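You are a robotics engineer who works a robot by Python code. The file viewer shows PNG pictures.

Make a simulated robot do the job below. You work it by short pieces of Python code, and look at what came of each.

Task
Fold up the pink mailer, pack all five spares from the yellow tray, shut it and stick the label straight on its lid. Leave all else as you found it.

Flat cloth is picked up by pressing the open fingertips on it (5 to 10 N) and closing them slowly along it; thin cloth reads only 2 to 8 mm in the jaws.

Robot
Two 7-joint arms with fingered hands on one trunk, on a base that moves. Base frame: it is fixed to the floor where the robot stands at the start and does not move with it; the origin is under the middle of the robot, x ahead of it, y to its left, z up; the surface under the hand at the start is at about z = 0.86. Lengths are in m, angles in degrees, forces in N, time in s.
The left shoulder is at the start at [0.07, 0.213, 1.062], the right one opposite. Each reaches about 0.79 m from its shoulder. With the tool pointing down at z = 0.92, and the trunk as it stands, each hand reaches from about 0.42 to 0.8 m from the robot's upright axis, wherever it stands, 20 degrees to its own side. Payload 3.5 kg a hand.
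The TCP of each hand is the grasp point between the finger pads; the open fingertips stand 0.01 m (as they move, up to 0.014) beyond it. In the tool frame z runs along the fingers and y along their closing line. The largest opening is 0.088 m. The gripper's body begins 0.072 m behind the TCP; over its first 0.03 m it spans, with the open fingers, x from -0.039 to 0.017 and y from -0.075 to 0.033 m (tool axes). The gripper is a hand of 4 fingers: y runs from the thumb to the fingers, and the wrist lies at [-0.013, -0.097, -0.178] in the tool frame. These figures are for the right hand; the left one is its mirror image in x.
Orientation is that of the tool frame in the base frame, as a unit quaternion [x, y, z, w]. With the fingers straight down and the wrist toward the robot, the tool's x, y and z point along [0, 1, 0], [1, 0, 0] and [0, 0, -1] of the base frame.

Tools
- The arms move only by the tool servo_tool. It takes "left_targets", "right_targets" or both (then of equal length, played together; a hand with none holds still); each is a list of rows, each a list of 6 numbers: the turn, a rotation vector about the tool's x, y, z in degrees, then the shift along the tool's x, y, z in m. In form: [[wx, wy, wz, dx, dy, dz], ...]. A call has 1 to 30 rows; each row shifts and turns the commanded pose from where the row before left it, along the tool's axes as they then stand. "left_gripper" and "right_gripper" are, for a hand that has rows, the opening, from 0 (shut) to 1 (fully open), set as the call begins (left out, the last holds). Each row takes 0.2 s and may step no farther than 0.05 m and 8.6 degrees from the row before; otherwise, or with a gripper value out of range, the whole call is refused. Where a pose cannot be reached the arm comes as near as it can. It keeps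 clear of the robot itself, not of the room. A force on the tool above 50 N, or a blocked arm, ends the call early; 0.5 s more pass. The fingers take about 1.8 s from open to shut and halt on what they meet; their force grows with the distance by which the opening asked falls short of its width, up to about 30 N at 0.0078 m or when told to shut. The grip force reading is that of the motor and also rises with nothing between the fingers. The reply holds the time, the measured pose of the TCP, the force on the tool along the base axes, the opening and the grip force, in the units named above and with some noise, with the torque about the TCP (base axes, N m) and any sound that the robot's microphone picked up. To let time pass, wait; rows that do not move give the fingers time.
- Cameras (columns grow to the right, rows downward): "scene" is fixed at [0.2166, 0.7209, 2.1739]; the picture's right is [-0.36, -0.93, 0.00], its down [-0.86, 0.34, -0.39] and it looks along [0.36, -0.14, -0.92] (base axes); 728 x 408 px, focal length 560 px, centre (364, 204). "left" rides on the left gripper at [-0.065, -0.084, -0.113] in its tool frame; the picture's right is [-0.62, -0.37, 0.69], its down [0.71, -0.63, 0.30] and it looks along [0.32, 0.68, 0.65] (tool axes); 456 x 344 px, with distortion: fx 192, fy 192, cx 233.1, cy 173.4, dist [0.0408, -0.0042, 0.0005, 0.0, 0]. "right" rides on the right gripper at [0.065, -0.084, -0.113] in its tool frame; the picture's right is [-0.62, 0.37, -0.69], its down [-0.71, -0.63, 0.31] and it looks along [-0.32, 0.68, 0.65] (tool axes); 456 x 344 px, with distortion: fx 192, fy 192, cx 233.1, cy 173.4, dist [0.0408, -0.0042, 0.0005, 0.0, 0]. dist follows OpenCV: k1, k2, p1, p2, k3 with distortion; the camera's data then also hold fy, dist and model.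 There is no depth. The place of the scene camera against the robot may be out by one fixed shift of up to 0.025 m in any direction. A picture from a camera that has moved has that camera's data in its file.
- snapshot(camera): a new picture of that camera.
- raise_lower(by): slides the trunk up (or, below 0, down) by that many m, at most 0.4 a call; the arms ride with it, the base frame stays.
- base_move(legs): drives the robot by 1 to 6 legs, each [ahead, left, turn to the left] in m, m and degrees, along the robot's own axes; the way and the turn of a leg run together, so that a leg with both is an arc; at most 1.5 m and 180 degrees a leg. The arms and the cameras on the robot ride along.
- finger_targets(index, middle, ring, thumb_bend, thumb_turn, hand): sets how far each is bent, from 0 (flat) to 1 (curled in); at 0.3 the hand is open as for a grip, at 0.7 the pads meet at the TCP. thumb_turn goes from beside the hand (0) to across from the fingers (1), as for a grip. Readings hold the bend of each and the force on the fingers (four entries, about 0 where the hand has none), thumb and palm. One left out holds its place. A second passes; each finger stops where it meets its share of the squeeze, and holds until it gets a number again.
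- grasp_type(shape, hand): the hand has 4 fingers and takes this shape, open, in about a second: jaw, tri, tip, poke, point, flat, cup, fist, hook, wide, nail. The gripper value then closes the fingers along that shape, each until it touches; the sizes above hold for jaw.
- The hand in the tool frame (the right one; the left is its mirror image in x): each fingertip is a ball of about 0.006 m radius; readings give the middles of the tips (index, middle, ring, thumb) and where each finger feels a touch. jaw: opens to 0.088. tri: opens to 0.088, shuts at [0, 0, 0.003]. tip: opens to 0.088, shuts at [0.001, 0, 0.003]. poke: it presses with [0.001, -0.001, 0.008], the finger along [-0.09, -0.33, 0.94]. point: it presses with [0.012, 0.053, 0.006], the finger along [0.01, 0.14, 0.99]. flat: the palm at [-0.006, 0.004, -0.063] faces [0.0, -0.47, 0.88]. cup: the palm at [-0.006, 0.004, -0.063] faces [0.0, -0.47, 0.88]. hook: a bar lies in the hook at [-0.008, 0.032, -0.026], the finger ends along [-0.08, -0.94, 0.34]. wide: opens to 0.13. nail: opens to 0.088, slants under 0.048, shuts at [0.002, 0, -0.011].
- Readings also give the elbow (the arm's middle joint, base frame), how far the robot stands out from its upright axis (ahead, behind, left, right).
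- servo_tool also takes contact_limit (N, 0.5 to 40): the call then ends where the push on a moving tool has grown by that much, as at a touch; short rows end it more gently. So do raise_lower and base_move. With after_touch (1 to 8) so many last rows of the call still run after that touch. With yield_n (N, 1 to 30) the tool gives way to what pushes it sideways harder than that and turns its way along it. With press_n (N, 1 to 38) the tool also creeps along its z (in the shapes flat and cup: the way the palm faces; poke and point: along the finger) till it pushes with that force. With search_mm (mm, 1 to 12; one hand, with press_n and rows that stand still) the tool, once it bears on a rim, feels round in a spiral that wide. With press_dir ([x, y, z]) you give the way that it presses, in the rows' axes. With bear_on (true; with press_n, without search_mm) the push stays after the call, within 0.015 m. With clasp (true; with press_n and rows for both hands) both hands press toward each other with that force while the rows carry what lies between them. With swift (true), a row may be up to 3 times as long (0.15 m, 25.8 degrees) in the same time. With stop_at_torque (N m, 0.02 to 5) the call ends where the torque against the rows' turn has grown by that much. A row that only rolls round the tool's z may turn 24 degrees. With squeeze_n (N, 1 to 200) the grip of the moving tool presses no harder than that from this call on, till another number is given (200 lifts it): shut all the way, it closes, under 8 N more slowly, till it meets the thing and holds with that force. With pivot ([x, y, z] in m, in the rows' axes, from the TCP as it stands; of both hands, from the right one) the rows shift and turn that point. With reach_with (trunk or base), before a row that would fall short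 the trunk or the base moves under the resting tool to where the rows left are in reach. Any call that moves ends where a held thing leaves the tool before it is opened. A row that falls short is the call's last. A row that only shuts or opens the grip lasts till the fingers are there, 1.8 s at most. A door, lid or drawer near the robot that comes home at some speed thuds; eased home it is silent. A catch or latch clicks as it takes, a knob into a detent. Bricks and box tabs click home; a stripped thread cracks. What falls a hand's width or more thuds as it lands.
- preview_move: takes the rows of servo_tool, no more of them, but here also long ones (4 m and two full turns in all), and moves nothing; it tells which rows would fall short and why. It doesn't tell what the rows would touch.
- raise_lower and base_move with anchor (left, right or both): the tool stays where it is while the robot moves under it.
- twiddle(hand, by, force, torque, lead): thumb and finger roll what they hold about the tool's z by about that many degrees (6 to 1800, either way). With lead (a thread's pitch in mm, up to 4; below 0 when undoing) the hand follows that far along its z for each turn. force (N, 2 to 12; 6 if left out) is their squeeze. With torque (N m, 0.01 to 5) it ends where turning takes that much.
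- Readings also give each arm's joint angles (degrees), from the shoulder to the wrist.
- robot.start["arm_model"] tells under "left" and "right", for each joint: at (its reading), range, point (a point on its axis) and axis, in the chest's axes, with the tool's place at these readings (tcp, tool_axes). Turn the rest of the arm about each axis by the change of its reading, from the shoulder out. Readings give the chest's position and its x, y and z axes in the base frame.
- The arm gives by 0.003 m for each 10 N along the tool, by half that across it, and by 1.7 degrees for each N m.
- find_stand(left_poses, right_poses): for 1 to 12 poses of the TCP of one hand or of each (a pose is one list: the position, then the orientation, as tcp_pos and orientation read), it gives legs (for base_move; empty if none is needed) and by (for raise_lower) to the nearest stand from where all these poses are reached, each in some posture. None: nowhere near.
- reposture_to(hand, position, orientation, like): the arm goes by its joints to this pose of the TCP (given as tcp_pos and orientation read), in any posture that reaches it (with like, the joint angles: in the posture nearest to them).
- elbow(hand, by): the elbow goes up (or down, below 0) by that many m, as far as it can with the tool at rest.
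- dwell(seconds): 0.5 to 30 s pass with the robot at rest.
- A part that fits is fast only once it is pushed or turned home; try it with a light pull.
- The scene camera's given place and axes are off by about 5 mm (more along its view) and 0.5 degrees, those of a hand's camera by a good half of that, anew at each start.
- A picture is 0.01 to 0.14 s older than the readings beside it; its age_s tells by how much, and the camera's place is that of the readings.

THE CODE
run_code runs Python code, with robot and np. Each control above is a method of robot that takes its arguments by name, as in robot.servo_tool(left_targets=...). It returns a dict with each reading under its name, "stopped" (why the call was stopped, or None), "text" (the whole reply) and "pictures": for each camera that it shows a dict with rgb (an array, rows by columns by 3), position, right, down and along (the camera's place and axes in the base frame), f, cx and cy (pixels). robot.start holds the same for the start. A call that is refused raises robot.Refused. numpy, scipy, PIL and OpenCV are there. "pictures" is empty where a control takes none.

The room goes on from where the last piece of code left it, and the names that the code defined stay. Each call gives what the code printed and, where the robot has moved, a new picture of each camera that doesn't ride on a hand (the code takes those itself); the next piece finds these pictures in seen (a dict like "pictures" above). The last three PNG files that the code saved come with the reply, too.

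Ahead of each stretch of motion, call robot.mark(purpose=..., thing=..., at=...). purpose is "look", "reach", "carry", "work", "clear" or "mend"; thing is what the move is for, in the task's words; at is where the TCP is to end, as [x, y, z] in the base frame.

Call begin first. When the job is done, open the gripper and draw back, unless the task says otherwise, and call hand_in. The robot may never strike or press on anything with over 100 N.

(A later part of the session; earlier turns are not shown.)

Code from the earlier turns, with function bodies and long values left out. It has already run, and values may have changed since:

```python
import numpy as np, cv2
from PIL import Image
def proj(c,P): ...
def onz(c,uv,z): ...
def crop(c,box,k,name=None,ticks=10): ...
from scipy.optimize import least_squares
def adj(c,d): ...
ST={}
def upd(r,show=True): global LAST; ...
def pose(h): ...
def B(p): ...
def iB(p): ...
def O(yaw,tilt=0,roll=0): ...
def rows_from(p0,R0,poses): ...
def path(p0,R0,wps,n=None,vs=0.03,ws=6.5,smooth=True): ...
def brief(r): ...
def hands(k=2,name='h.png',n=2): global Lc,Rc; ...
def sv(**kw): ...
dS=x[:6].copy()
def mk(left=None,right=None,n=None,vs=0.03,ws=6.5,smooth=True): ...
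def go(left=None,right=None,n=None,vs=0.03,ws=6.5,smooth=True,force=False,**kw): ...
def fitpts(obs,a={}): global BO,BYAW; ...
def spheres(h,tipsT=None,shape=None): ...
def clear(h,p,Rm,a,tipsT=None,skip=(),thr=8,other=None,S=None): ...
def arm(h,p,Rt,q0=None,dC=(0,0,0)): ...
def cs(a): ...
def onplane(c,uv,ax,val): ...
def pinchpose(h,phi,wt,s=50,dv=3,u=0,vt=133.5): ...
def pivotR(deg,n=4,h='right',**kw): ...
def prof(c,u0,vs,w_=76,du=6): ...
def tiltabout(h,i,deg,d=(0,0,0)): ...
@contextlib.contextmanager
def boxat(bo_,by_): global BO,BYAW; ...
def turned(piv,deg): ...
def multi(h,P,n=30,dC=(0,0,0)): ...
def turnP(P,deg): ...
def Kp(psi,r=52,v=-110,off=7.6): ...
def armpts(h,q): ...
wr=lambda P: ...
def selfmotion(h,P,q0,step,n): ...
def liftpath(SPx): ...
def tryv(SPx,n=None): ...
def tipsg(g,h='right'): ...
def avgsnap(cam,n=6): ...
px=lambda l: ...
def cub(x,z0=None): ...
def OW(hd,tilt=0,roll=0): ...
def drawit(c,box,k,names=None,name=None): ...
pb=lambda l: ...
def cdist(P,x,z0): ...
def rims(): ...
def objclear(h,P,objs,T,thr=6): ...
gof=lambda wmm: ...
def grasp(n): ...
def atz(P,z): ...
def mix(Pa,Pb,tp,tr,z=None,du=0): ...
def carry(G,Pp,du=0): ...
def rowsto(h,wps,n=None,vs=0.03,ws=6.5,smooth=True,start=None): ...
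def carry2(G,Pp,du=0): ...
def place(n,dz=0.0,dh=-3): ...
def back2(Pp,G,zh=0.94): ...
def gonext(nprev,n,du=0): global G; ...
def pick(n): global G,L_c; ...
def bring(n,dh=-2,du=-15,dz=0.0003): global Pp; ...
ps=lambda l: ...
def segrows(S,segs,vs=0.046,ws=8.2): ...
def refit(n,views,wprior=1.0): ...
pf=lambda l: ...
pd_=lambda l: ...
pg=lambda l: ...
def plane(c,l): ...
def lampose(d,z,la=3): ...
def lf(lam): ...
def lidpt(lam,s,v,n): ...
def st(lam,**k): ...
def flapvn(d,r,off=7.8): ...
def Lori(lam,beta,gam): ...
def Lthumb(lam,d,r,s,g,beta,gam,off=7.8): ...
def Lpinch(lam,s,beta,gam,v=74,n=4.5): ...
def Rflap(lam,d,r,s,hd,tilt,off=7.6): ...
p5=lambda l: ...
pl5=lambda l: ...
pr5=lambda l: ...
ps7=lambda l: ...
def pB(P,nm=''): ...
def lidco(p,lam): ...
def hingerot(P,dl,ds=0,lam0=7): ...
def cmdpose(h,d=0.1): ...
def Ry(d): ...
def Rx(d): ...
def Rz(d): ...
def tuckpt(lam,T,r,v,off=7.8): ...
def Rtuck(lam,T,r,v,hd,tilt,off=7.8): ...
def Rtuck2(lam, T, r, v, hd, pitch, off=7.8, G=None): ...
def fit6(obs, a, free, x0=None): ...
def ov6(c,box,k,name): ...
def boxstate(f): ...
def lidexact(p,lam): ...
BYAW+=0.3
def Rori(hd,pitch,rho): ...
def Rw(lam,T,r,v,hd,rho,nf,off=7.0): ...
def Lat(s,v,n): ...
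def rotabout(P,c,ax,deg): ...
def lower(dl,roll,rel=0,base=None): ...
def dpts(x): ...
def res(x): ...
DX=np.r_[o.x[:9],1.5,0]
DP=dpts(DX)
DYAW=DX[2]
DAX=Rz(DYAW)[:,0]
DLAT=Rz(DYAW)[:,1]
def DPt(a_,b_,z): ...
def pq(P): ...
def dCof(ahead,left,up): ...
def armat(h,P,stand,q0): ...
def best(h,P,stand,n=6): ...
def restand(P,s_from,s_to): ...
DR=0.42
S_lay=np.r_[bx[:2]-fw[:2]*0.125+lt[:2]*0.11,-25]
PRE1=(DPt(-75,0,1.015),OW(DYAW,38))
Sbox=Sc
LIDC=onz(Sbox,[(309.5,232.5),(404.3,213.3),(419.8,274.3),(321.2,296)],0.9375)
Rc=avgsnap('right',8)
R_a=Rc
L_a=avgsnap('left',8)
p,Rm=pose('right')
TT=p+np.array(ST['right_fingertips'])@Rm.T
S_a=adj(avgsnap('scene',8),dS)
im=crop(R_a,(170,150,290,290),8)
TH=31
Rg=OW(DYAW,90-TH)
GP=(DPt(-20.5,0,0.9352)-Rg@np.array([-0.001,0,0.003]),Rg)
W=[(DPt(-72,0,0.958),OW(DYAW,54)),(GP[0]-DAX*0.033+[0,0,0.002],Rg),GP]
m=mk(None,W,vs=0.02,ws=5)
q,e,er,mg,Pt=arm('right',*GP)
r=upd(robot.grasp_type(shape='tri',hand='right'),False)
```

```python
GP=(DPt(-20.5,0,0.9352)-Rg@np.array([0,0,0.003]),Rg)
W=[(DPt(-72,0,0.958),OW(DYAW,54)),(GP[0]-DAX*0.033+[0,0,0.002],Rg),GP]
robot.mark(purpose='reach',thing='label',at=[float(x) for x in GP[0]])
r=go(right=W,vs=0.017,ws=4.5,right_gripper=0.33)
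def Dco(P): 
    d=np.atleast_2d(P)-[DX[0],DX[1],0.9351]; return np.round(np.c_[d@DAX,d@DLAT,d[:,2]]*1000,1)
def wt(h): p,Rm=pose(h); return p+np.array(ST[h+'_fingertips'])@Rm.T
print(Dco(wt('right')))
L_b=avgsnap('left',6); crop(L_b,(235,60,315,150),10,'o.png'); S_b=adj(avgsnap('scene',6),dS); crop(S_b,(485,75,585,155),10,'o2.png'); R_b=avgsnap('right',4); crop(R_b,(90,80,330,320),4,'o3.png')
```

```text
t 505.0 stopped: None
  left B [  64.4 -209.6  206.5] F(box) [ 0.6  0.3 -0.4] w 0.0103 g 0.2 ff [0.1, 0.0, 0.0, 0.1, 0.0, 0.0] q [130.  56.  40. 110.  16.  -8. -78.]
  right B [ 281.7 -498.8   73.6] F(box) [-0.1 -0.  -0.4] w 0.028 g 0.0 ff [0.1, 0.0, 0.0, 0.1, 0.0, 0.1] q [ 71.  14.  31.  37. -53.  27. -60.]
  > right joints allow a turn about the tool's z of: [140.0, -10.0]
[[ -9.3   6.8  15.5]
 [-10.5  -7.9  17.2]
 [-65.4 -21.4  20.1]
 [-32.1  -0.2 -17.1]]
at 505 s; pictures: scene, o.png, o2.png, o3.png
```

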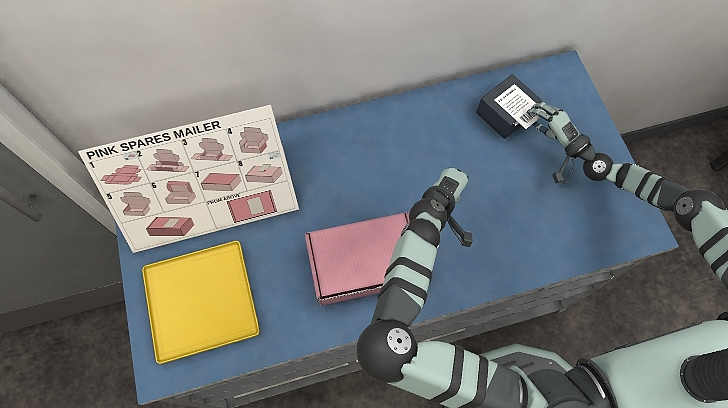

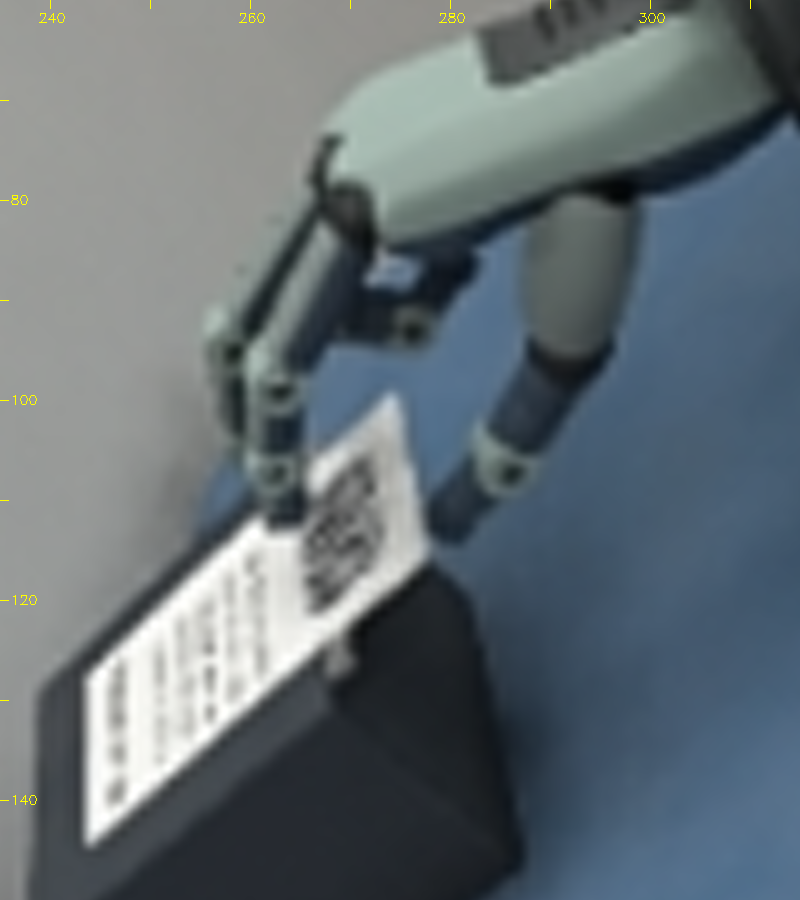

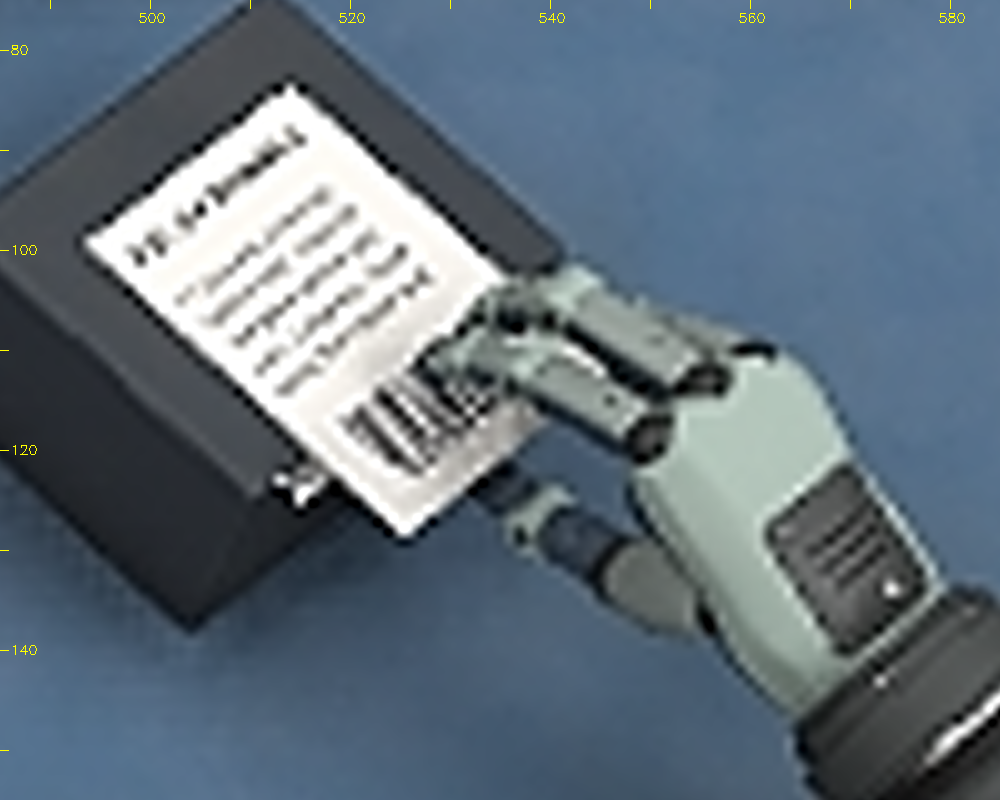

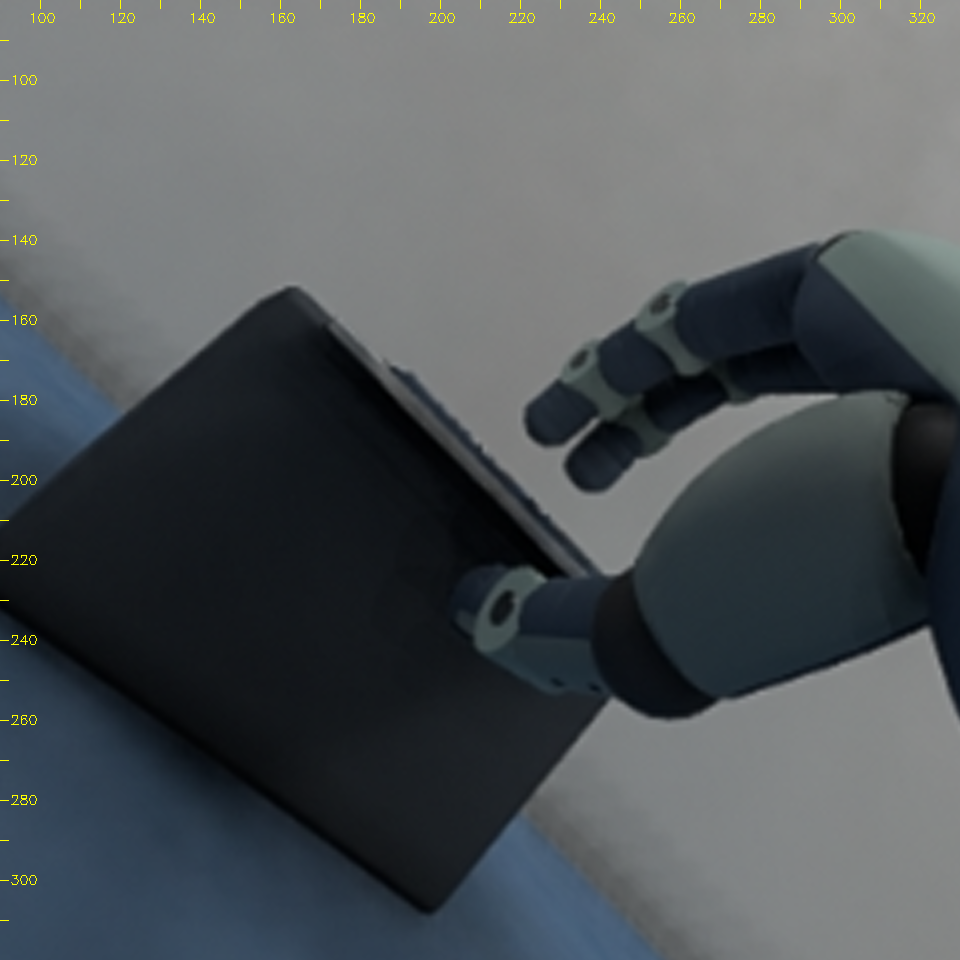

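```python
robot.mark(purpose='reach',thing='label (pinch its free end)',at=[float(x) for x in GP[0]])
r=sv(right_targets=[[0,0,0,0,0,0]]*6,right_gripper=0.0,squeeze_n=6)
print(Dco(wt('right')),ST['right_fingertips'],ST.get('right_touch'),ST['right_wrist_torque'])
L_b=avgsnap('left',6); crop(L_b,(235,60,315,150),10,'o.png'); S_b=adj(avgsnap('scene',6),dS); crop(S_b,(485,75,585,155),10,'o2.png'); R_b=avgsnap('right',4); crop(R_b,(90,80,330,320),4,'o3.png')
```

```text
t 507.5 stopped: None
  left B [  64.  -209.6  206.6] F(box) [-0.3  0.1 -0.3] w 0.0103 g 0.0 ff [0.0, 0.0, 0.0, 0.0, 0.0, 0.0] q [130.  56.  40. 110.  16.  -8. -78.]
  right B [ 280.8 -499.4   73.7] F(box) [ 0.6 -0.3  4.8] w 0.0001 g 5.7 ff [6.0, 3.4, 0.1, 0.0, 5.1, 0.0] q [ 70.  14.  31.  36. -54.  27. -60.]
  > right joints allow a turn about the tool's z of: [140.0, -10.0]
[[-18.8   7.7   2.8]
 [-18.9  -8.4   4.8]
 [-72.3 -21.4  24.3]
 [-25.9  -0.9  -6.2]] [[0.0082, 0.0036, 0.0037], [-0.0079, 0.0052, 0.0026], [-0.0209, -0.0052, -0.0533], [-0.0004, -0.0078, 0.0022]] [[0.008, 0.0015, 0.0059], [-0.0063, 0.0017, 0.0092], None, [0.0015, -0.0072, -0.0082]] [0.04, -0.1, -0.01]
at 508 s; pictures: scene, o.png, o2.png, o3.png
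```

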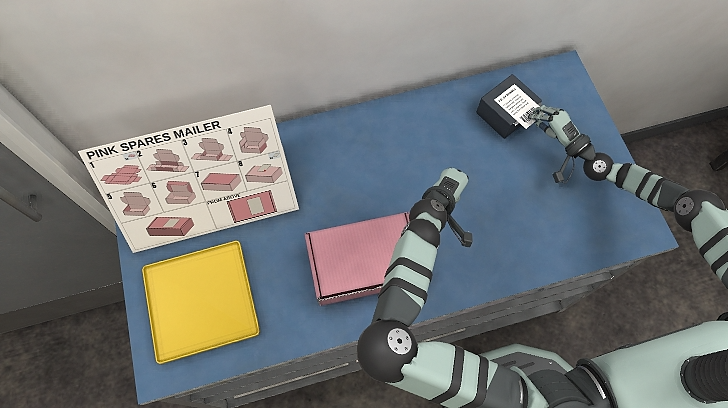

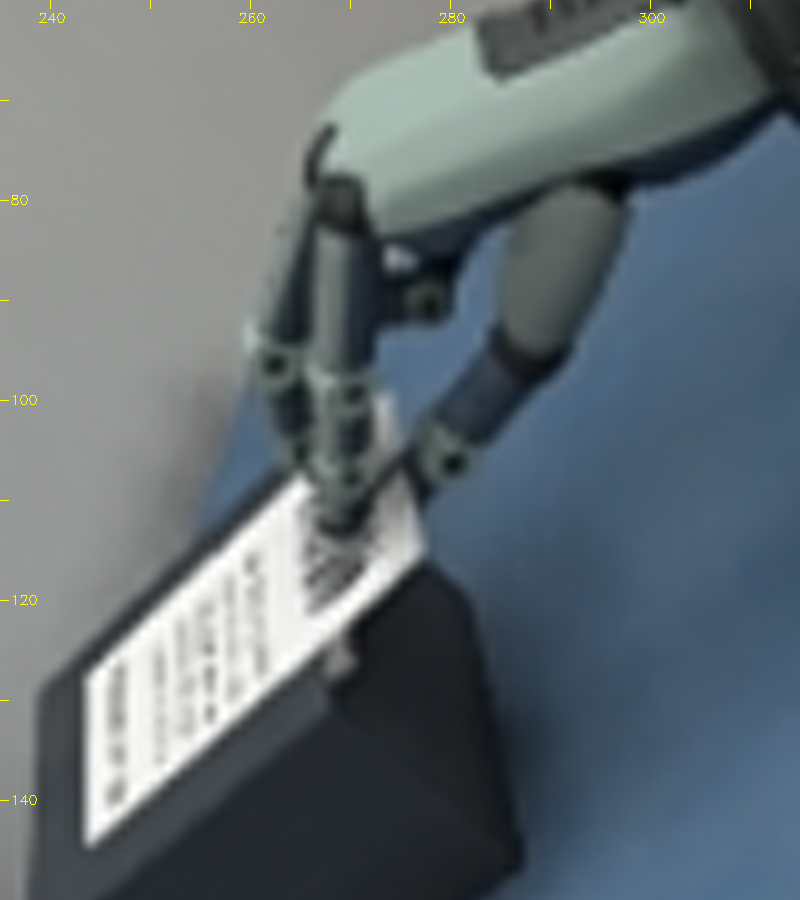

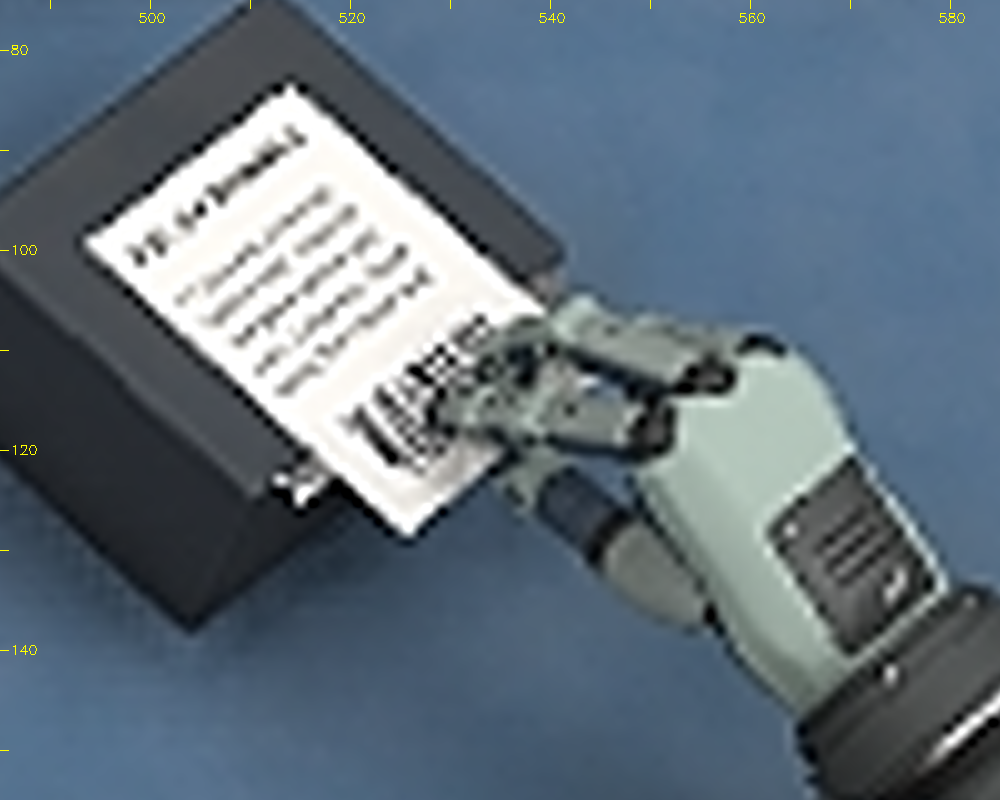

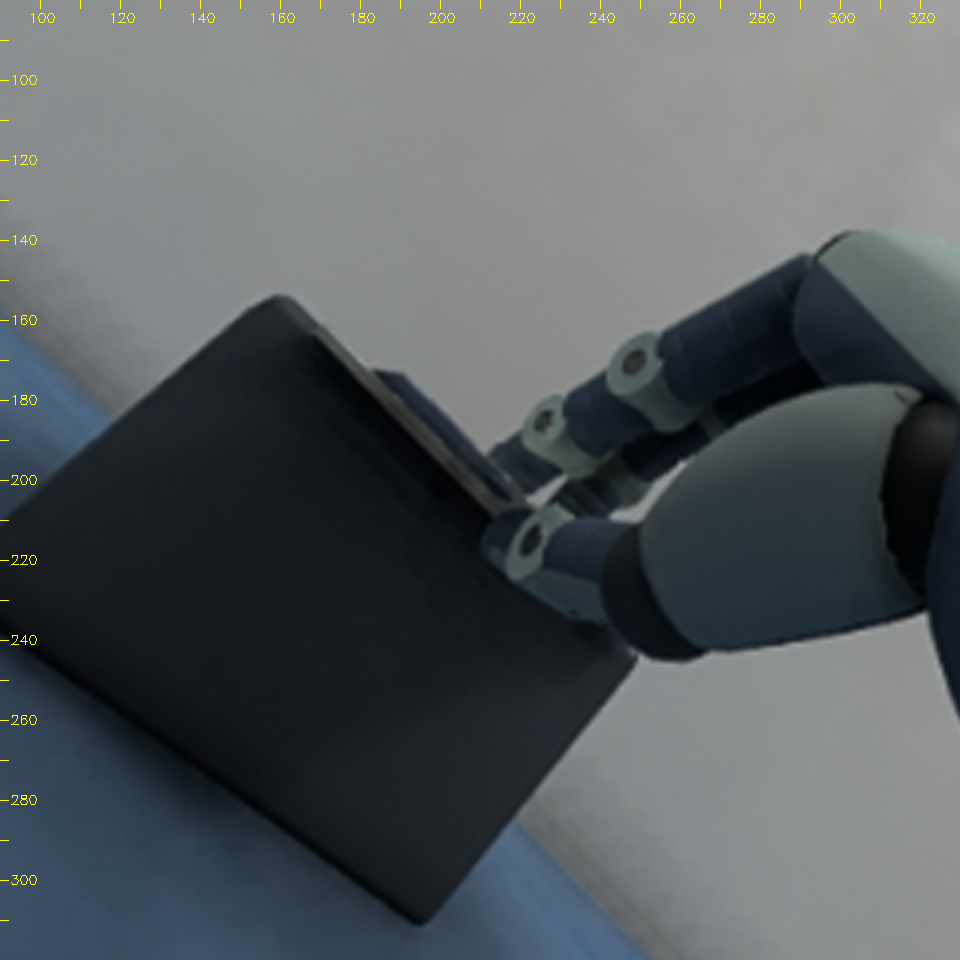

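```python
CR=cmdpose('right'); print('cmd-meas',np.round((CR[0]-pose('right')[0])*1000,1))
steps=[(0,3),(-1,6),(-2.5,9),(-4,13),(-6,18),(-8,23)]
Ps=[(CR[0]+DAX*a_/1000+[0,0,z/1000],CR[1]) for a_,z in steps]
robot.mark(purpose='work',thing='label (peel it off the dispenser)',at=[float(x) for x in Ps[-1][0]])
r=sv(right_targets=rows_from(*CR,Ps),contact_limit=11,squeeze_n=9)
print(Dco(wt('right')),ST['right_fingertips'],ST.get('right_touch'),ST['right_wrist_torque'])
L_b=avgsnap('left',6); crop(L_b,(235,60,315,150),10,'o.png'); S_b=adj(avgsnap('scene',6),dS); crop(S_b,(485,65,585,145),10,'o2.png'); R_b=avgsnap('right',4); crop(R_b,(90,80,330,320),4,'o3.png')
```

```text
cmd-meas [ 1.1  0.9 -0.8]
t 510.0 stopped: None
  left B [  64.4 -209.7  206.6] F(box) [-0.1  0.7 -1. ] w 0.0103 g 0.0 ff [0.0, 0.0, 0.0, 0.0, 0.0, 0.1] q [130.  56.  40. 110.  16.  -8. -78.]
  right B [ 274.1 -502.5   95.6] F(box) [-0.1  0.4 -0.6] w 0.0001 g 8.9 ff [3.4, 2.8, 0.0, 0.0, 6.6, 0.0] q [ 77.  18.  30.  49. -55.  30. -65.]
  > right joints allow a turn about the tool's z of: [130.0, -30.0]
[[-27.4   6.7  24.4]
 [-26.6  -6.8  24.6]
 [-80.7 -20.3  50.3]
 [-32.9  -0.5  17.8]] [[0.0067, 0.0027, 0.0028], [-0.0068, 0.0033, 0.0033], [-0.0203, -0.0026, -0.0563], [-0.0005, -0.0058, 0.0015]] [[0.0069, -0.0026, 0.0033], [-0.0078, -0.0014, 0.0023], None, [0.0002, -0.0013, 0.0014]] [-0.03, -0.01, 0.01]
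at 510 s; pictures: scene, o.png, o2.png, o3.png
```

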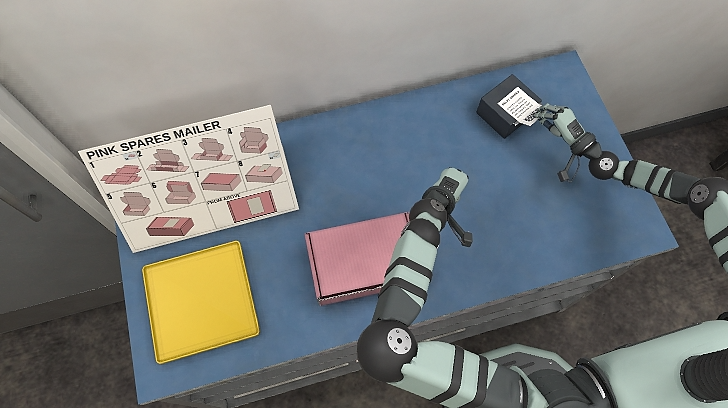

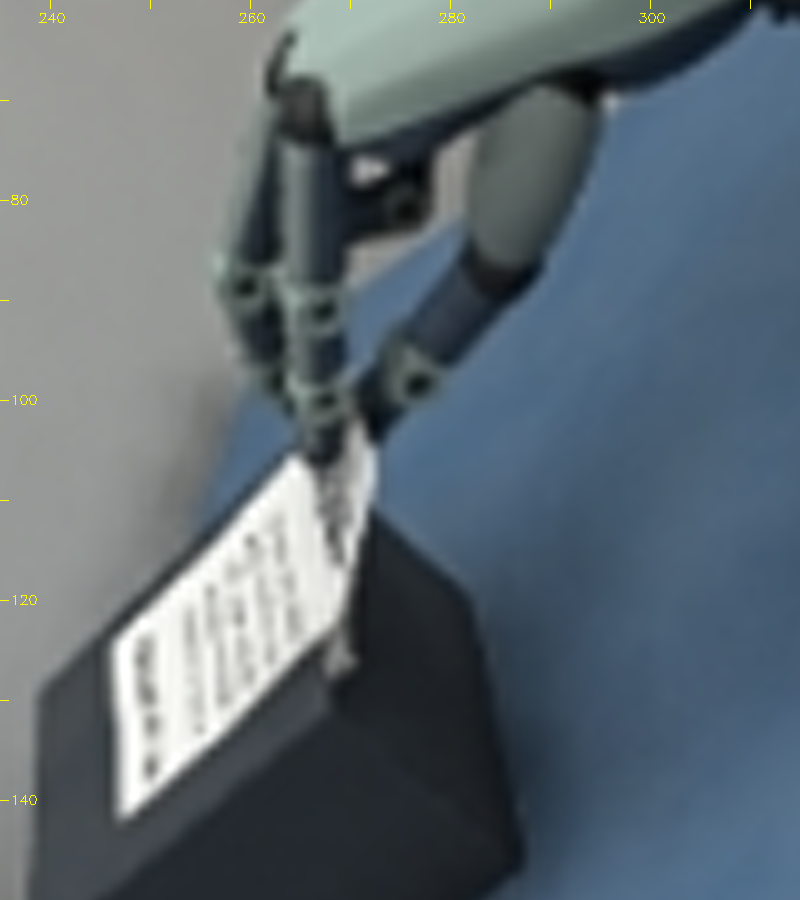

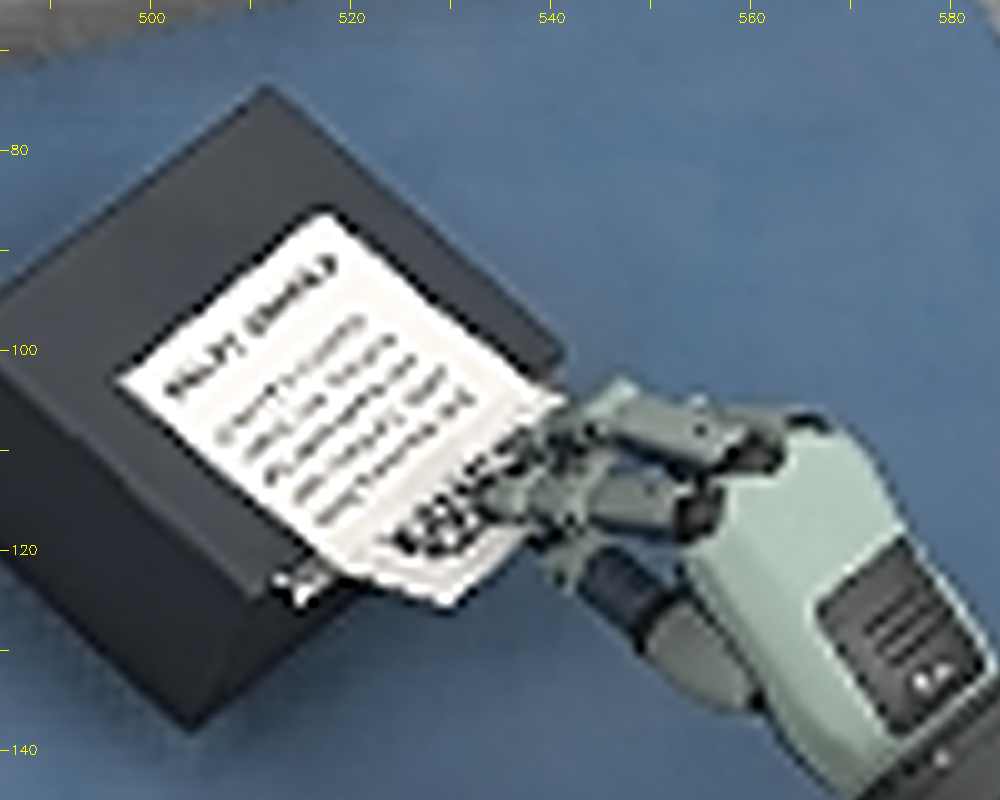

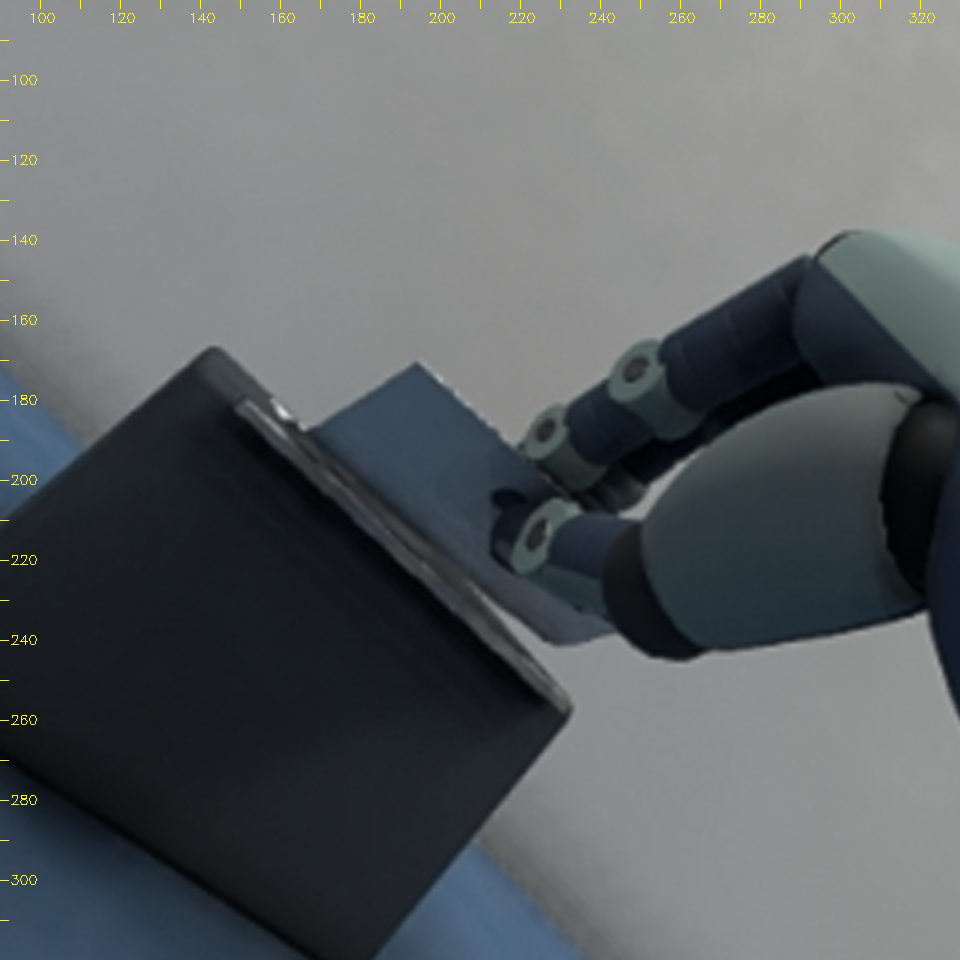

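```python
S_pick=np.array(ST['robot x, y, heading'])
LAY0=(B([-25,-19,205]),O(0,61)); RC=restand(LAY0,S_lay,S_pick); print(np.round(RC[0],3))
CR=cmdpose('right')
W=[(CR[0]-DAX*0.012+[0,0,0.055],CR[1]),(CR[0]-DAX*0.06+DLAT*0.02+[0,0,0.105],CR[1]),RC]
rows=rowsto('right',W,vs=0.025,ws=5,start=CR); print(len(rows),robot.preview_move(right_targets=rows)['text'])
for P in path(*CR,W,8): print(clear('right',*P,{},thr=-99,other=('left',*pose('left'))),end=' ')
q,e,er,mg,Pt=arm('right',*RC); print(np.round(q),mg,np.round(B(Pt[3:]),3).tolist(),pose('left')[0])
C1,r1_,n1=spheres('right'); C2,r2_,n2=spheres('left'); P1=RC[0]+C1@RC[1].T; P2=pose('left')[0]+C2@pose('left')[1].T
D=np.linalg.norm(P1[:,None]-P2[None],axis=2)*1000-r1_[:,None]-r2_[None]; print(D.min())
```

```text
[0.644 0.219 1.068]
15 every row is in reach
right fingertips at the last pose, as now bent (base frame): [[0.646, 0.227, 1.069], [0.649, 0.213, 1.07], [0.597, 0.191, 1.093], [0.643, 0.219, 1.062]]
{} {} {} {} {} {} {} {} [ 99.  -2.  31.  91. -58.  79. -88.] 20.558619875403352 [[0.382, -0.008, 1.255], [0.443, 0.103, 1.071], [0.446, 0.175, 1.069], [0.5, 0.184, 1.077]] [0.5889 0.3462 1.0696]
95.96303082897379
at 510 s; pictures: scene
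```

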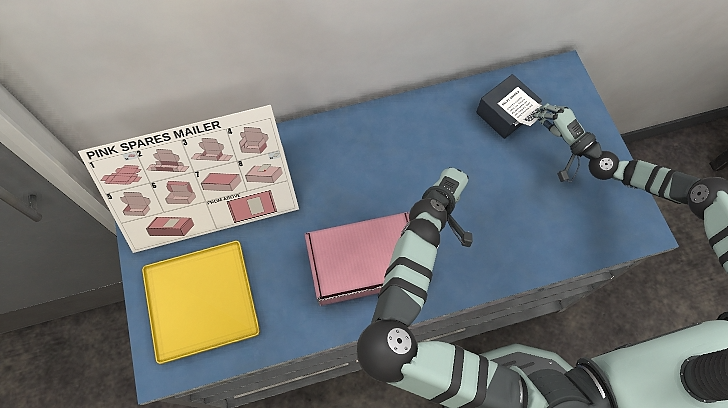

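```python
robot.mark(purpose='carry',thing='label',at=[float(x) for x in RC[0]])
r=sv(right_targets=rows)
print(ST['right_fingertips'],ST.get('right_touch'))
L_c=avgsnap('left',6); R_c=avgsnap('right',6); S_c=adj(avgsnap('scene',8),dS)
crop(S_c,(440,70,580,210),7,'o2.png'); crop(R_c,(90,120,330,344),4,'o3.png'); crop(L_c,(150,0,456,230),4,'o.png')
```

```text
t 513.7 stopped: None
  left B [  64.5 -209.6  206.5] F(box) [ 0.5 -0.4 -0.7] w 0.0103 g 0.0 ff [0.0, 0.0, 0.1, 0.0, 0.0, 0.0] q [130.  56.  40. 110.  16.  -8. -78.]
  right B [ 143.3 -323.   205.1] F(box) [-0.4 -0.2 -0.3] w 0.0001 g 9.6 ff [3.4, 2.8, 0.0, 0.0, 7.2, 0.0] q [  93.    1.   38.   90.  -69.   74. -105.]
  > right joints allow a turn about the tool's z of: [90.0, -130.0]
[[0.0067, 0.0027, 0.0028], [-0.0068, 0.0033, 0.0033], [-0.0203, -0.0026, -0.0563], [-0.0005, -0.0058, 0.0015]] [[0.0076, -0.0026, 0.0027], [-0.0078, -0.0012, 0.0012], None, [0.0006, -0.0021, 0.0014]]
at 514 s; pictures: scene, o2.png, o3.png, o.png
```

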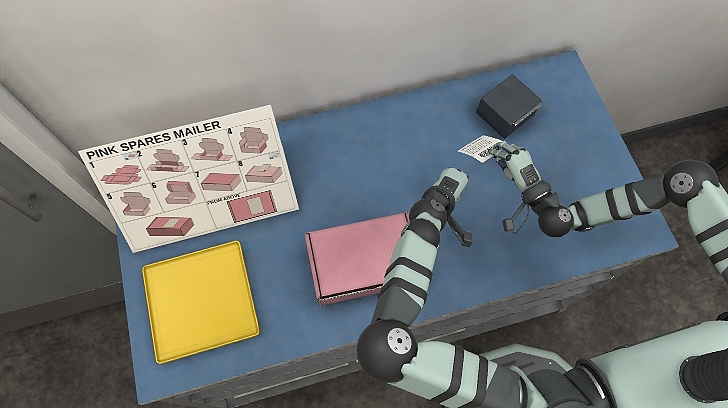

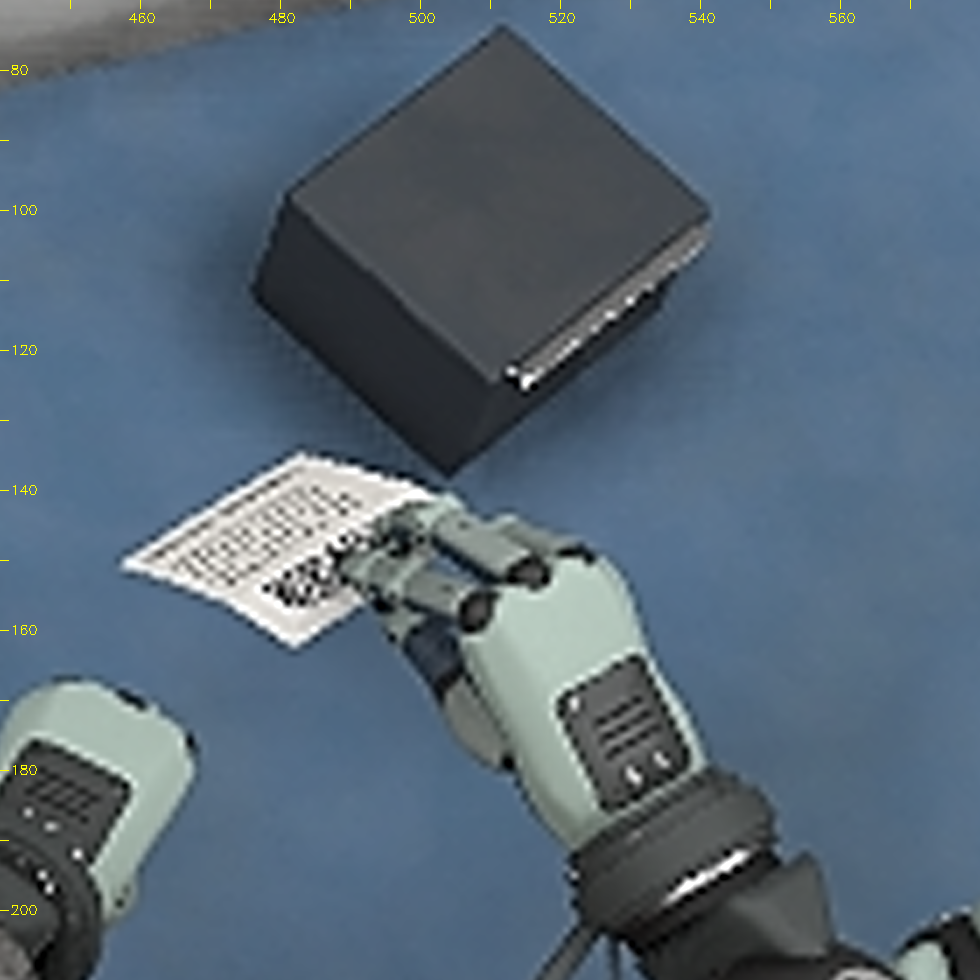

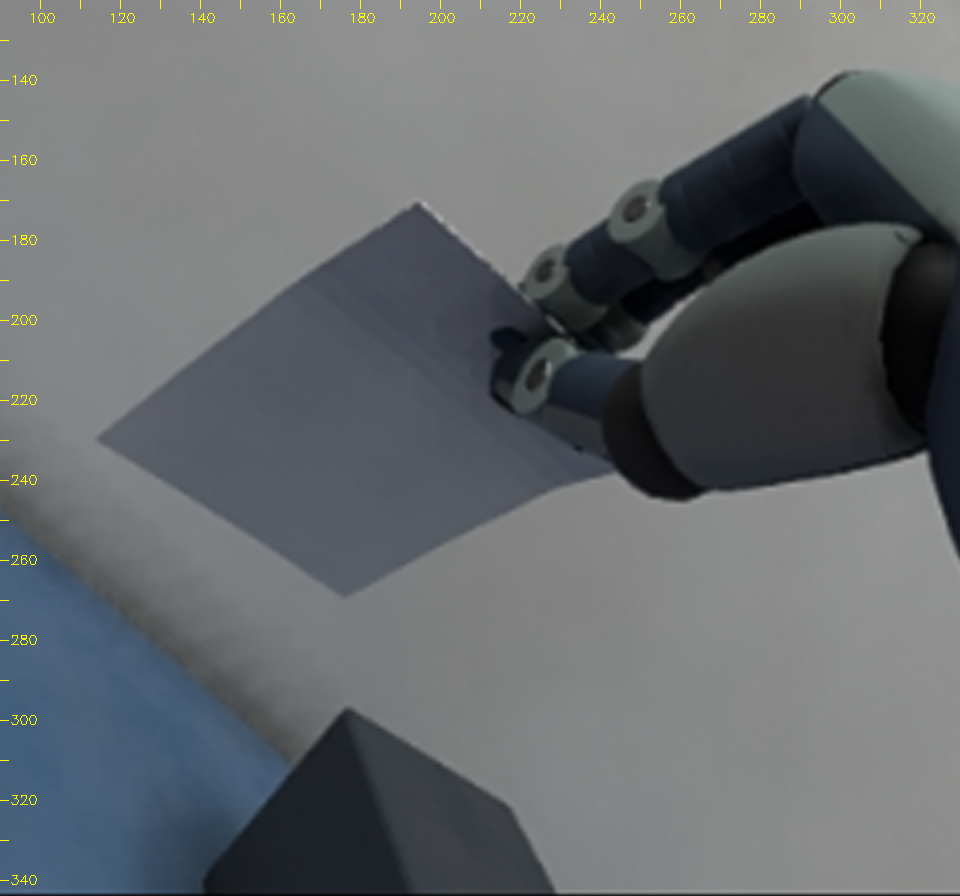

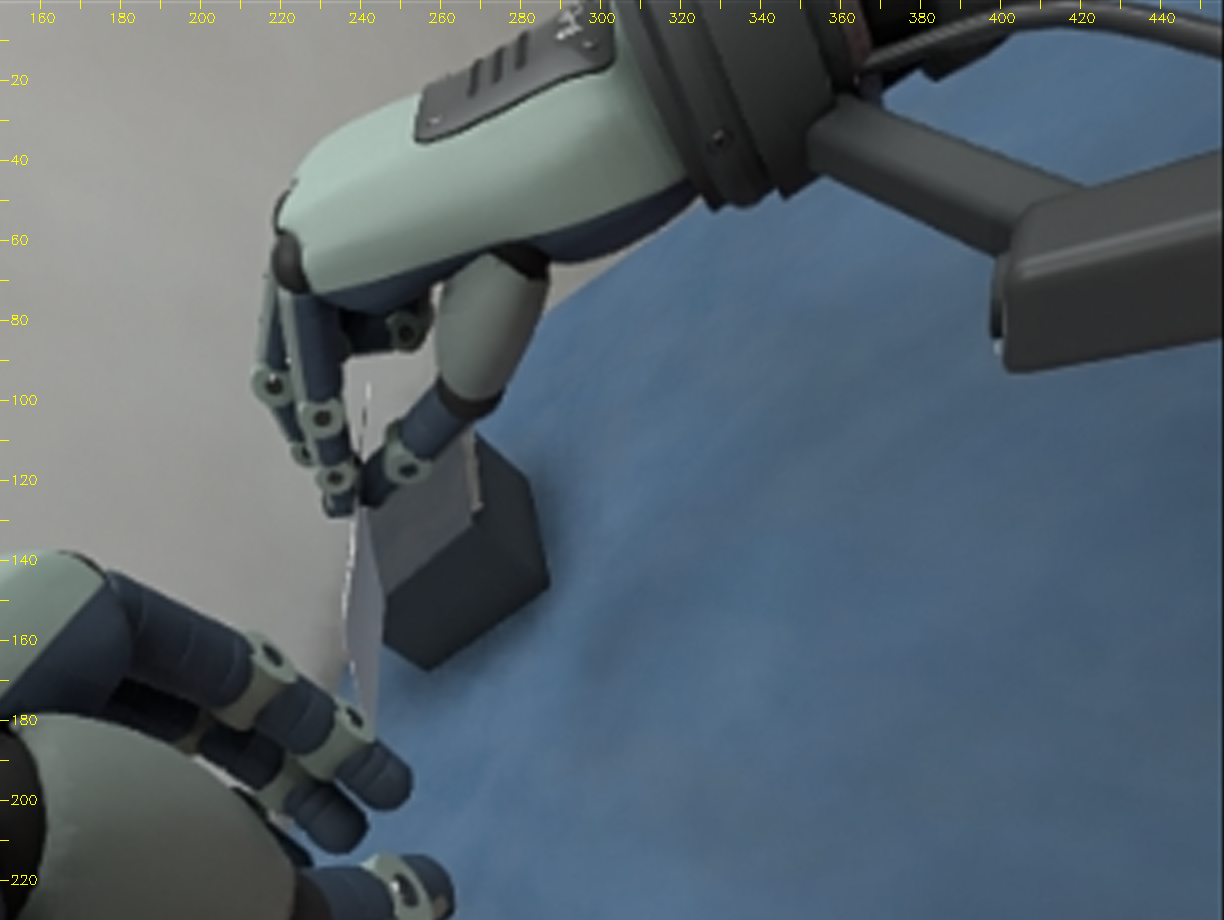

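```python
def labpts(x,dims):
    # tool frame (mm); x: near-edge centre (3), pitch, roll, yaw of the tab, bend
    Lt,Lb,Wd=dims; Q=Rx(x[3])@Rz(x[4])@Ry(x[5]); o=np.array(x[:3]); ex=Q[:,0]; e1=Q[:,2]; e2=(Q@Rx(x[6]))[:,2]
    h=o+Lt*e1; f=h+Lb*e2
    return dict(nl=o+ex*Wd/2,nr=o-ex*Wd/2,hl=h+ex*Wd/2,hr=h-ex*Wd/2,fl=f+ex*Wd/2,fr=f-ex*Wd/2)
def labW(P,x,dims): return {k:P[0]+P[1]@v/1000 for k,v in labpts(x,dims).items()}
PRc=pose('right')
oR=dict(nl=(194,170.3),hl=(165,189.5),fl=(113.8,229.7),fr=(176.3,269.3),hr=(229,242))
oS=dict(nl=(481.8,162.8),hl=(473,156.5),fl=(457,150.5),fr=(483,134.3))
oL=dict(nr=(242,95),fr=(246,152))
def res(y):
    x=y[:7]; dims=(y[7],y[8],y[9]); Pw=labW(PRc,x,dims); out=[]
    for c,o,sh,w in ((R_c,oR,y[10:12],1),(S_c,oS,y[12:14],1.5),(L_c,oL,np.array([1.5,-2.3]),0.3)):
        for k,uv in o.items(): out+=list(w*(proj(c,Pw[k])[0]+sh-np.array(uv)))
    Q=Rx(x[3])@Rz(x[4])@Ry(x[5]); dpl=(np.array([0,-1.5,2.2])-x[:3])@Q[:,1]
    return np.r_[out,y[10:14]*0.5,dpl*1.0,(y[9]-77)*0.5,(y[7]+y[8]-115.5)*0.5]
o=least_squares(res,[0,0,-12,8,0,0,15,38,77,77,0,0,0,0]); print(np.round(o.x,1),np.round(o.fun,1))
LX=o.x[:7]; LD=tuple(o.x[7:10]); print({k:np.round(v,1).tolist() for k,v in labpts(LX,LD).items()})
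print({k:np.round(v,4).tolist() for k,v in labW(PRc,LX,LD).items()})
```

```text
[  0.6  -0.1 -10.5   7.7  -4.1  -1.1  11.4  37.7  78.6  77.7   0.    1.    0.2   0.1] [-0.2  0.  -0.   0.2  0.1  0.  -0.1 -0.4  0.2 -0.1  0.4 -0.7 -0.3  0.  -0.1  0.1  0.1  0.5  0.  -0.   0.  -0.7  0.   0.5  0.1  0.   0.3  0.4  0.4]
{'nl': [39.4, -2.9, -10.1], 'nr': [-38.1, 2.8, -10.8], 'hl': [38.7, -7.9, 27.3], 'hr': [-38.9, -2.3, 26.5], 'fl': [36.0, -33.5, 101.6], 'fr': [-41.5, -27.8, 100.8]}
{'nl': [0.6289, 0.2575, 1.0705], 'nr': [0.6429, 0.1812, 1.0758], 'hl': [0.6589, 0.2614, 1.0479], 'hr': [0.6729, 0.1851, 1.0532], 'fl': [0.711, 0.2669, 0.9894], 'fr': [0.7251, 0.1907, 0.9947]}
at 514 s; pictures: none, as the robot has not moved
```

```python
S_k=avgsnap('scene',16); crop(S_k,(222,184,284,230),18,'c1.png')
ZL=74.0
print(np.round(iB(LIDC),1), np.round(iB(LIDC).mean(0),1))
e1=(LIDC[0]-LIDC[3]+LIDC[1]-LIDC[2]); e2=(LIDC[0]-LIDC[1]+LIDC[3]-LIDC[2])
print('lid axes',np.degrees(np.arctan2(e1[1],e1[0])),np.degrees(np.arctan2(e2[1],e2[0]))-90,BYAW)
```

```text
[[  77.2  119.8   74.5]
 [  82.7 -112.2   74.5]
 [ -72.  -114.6   74.5]
 [ -79.1  117.    74.5]] [ 2.2  2.5 74.5]
lid axes -9.85798625661434 -9.253624573936207 -10.814178962598795
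at 514 s; pictures: c1.png
```

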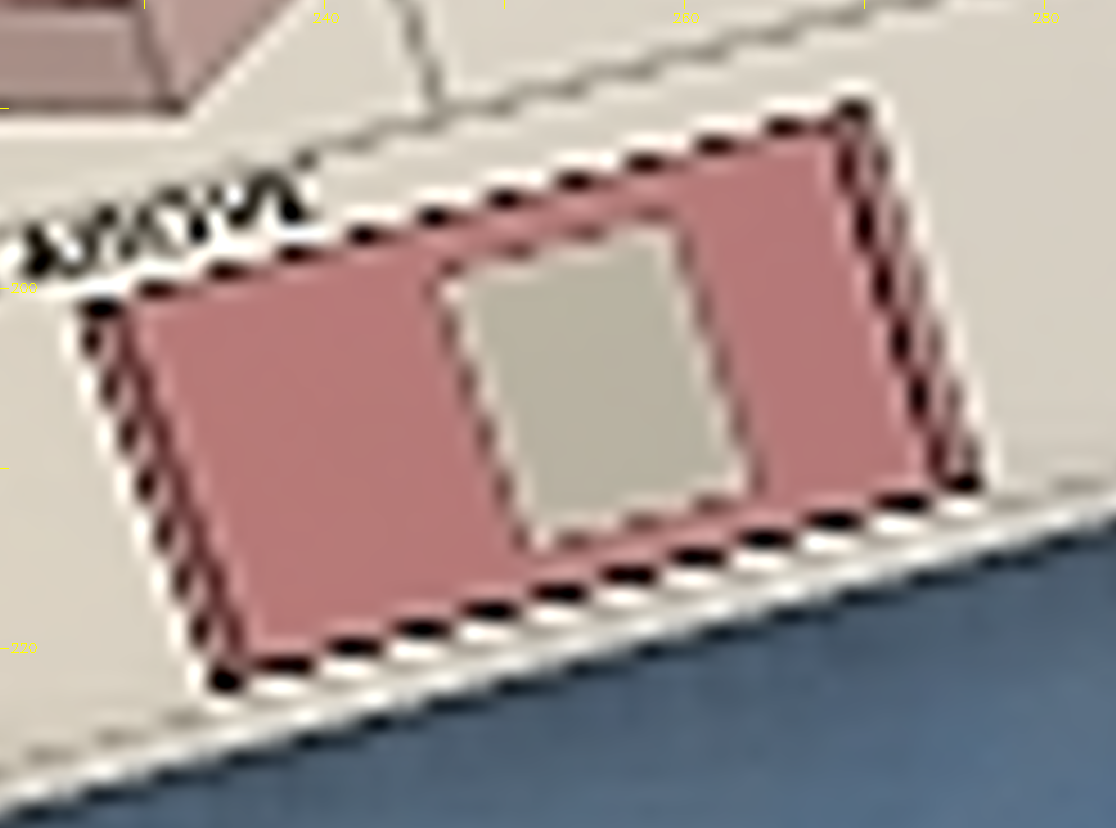

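```python
fitpts([(Sbox,(81.2,127.5,77),(304,232.8)),(Sbox,(81.2,-127.5,77),(408.8,211.8)),(Sbox,(-81.2,-127.5,77),(425.8,274.3)),(Sbox,(-81.2,127.5,77),(316,298)),
        (Sbox,(82,116.4,76.5),(309.5,232.5)),(Sbox,(82,-116.4,76.5),(404.3,213.3)),(Sbox,(-73,-116.4,73),(419.8,274.3)),(Sbox,(-73,116.4,73),(321.2,296))])
print(np.round(iB(LIDC),1))
UC,VC=2.0,-20.0
def lidz(u): return 74.2+ (u)*0.018     # lid surface (mm), slightly lower at the front
Qtab=Rx(LX[3])@Rz(LX[4])@Ry(LX[5])
def laypose(alpha,beta,lift=0,du=0,dv=0,dyaw=0):
    # alpha: slope of the tab, beta: slope of the body; far edge at its final place (+lift)
    far=np.array([UC+(LD[0]+LD[1])/2+du,VC+dv,lidz(60)+0.5+lift]); Qy=Rz(dyaw)
    hinge=far+Qy@np.array([-np.cos(np.radians(beta)),0,np.sin(np.radians(beta))])*LD[1]
    near=hinge+Qy@np.array([-np.cos(np.radians(alpha)),0,np.sin(np.radians(alpha))])*LD[0]
    Rtab=O(dyaw,90-alpha); Rm=Rtab@Qtab.T
    return (B(near)-Rm@LX[:3]/1000,Rm)
for al,be,lf_ in ((37,48,25),(37,48,0),(42,30,0),(50,12,0),(56,-1,0)):
    P=laypose(al,be,lf_); b=best('right',P,(S_lay[0],S_lay[1],S_lay[2],1.235),8); print(al,be,np.round(iB(P[0])),round(b[0]),np.round(b[1]),np.round(iB(b[2][3:6])).tolist())
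d=Rz(-S_pick[2])[:2,:2]@(S_lay[:2]-S_pick[:2]); tn=S_lay[2]-S_pick[2]; h=np.radians(tn/2)
leg=list(Rz(-tn/2)[:2,:2]@d/(np.sin(h)/h))+[tn]; print(d,leg)
```

```text
BO [0.5649 0.5669 0.863 ] -9.41966674161438 res [ 0.3  0.2 -0.2 -0.  -0.   1.5  0.7  1.1 -0.6 -0.7 -0.2 -0.8  0.2 -0.4 -0.2 -1. ]
[[  80.6  115.3   74.5]
 [  80.4 -116.8   74.5]
 [ -74.2 -115.4   74.5]
 [ -75.8  116.3   74.5]]
37 48 [-13. -21. 177.] 20 [ 93.  -3.  32.  83. -55.  76. -82.] [[-325.0, -196.0, 362.0], [-237.0, -97.0, 182.0], [-216.0, -28.0, 179.0]]
37 48 [-13. -21. 152.] 14 [ 98.  -9.  26.  84. -26.  82. -47.] [[-321.0, -166.0, 386.0], [-235.0, -82.0, 197.0], [-216.0, -28.0, 154.0]]
42 30 [-27. -21. 134.] 24 [  54.   10.   82.   82.  -60.   42. -136.] [[-394.0, -233.0, 196.0], [-283.0, -57.0, 115.0], [-229.0, -28.0, 154.0]]
50 12 [-33. -21. 114.] 31 [ 79.   8.  52.  87. -46.  66. -96.] [[-346.0, -241.0, 298.0], [-263.0, -92.0, 154.0], [-230.0, -28.0, 161.0]]
56 -1 [-33. -21.  98.] 36 [  70.   13.   67.   87.  -36.   61. -103.] [[-364.0, -256.0, 263.0], [-264.0, -87.0, 156.0], [-224.0, -28.0, 166.0]]
[-0.1238  0.5271] [np.float64(-0.21320340397416968), np.float64(0.5006045606995011), np.float64(-19.7)]
at 514 s; pictures: none, as the robot has not moved
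```

```python
robot.mark(purpose='carry',thing='label',at=[float(x) for x in LAY0[0]])
r=upd(robot.base_move(legs=[[float(x) for x in leg]]),False); brief(r); print(ST['robot x, y, heading'],S_lay)
PRc=pose('right'); Pw=labW(PRc,LX,LD); print({k:np.round(iB(v),1).tolist() for k,v in Pw.items()})
def labview(Pw,boxS=(295,190,445,320)):
    global S_c,R_c,L_c
    L_c=avgsnap('left',5); R_c=avgsnap('right',5); S_c=adj(avgsnap('scene',8),dS)
    for c,box,k,nm in ((S_c,boxS,7,'o2.png'),(R_c,(40,120,330,344),4,'o3.png'),(L_c,(150,0,456,300),3,'o.png')):
        im=crop(c,box,k)
        for P_ in list(Pw.values())+list(LIDC):
            uv=(proj(c,P_)[0]-box[:2])*k
            if abs(uv).max()<3000: cv2.circle(im,tuple(np.round(uv).astype(int)),4,(0,255,0),1)
        Image.fromarray(im).save(nm)
labview(Pw)
```

```text
t 517.1 stopped: None
  left B [-57.7 110.4 206.4] F(box) [ 0.2 -0.1  0.1] w 0.0103 g 0.3 ff [0.0, 0.0, 0.0, 0.0, 0.0, 0.1] q [130.  56.  40. 110.  16.  -8. -78.]
  right B [-24.6 -22.9 205. ] F(box) [ 0.1 -0.7 -0.3] w 0.0001 g 8.7 ff [3.5, 3.0, 0.0, 0.0, 7.1, 0.1] q [  93.    1.   37.   90.  -70.   74. -105.]
[-0.0377, 0.7453, -25.2] [ -0.0376   0.7473 -25.    ]
{'nl': [-34.0, 16.7, 207.4], 'nr': [-33.5, -60.8, 212.6], 'hl': [-3.7, 15.4, 184.9], 'hr': [-3.2, -62.2, 190.1], 'fl': [48.8, 11.8, 126.6], 'fr': [49.3, -65.7, 131.8]}
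at 517 s; pictures: scene, o2.png, o3.png, o.png
```

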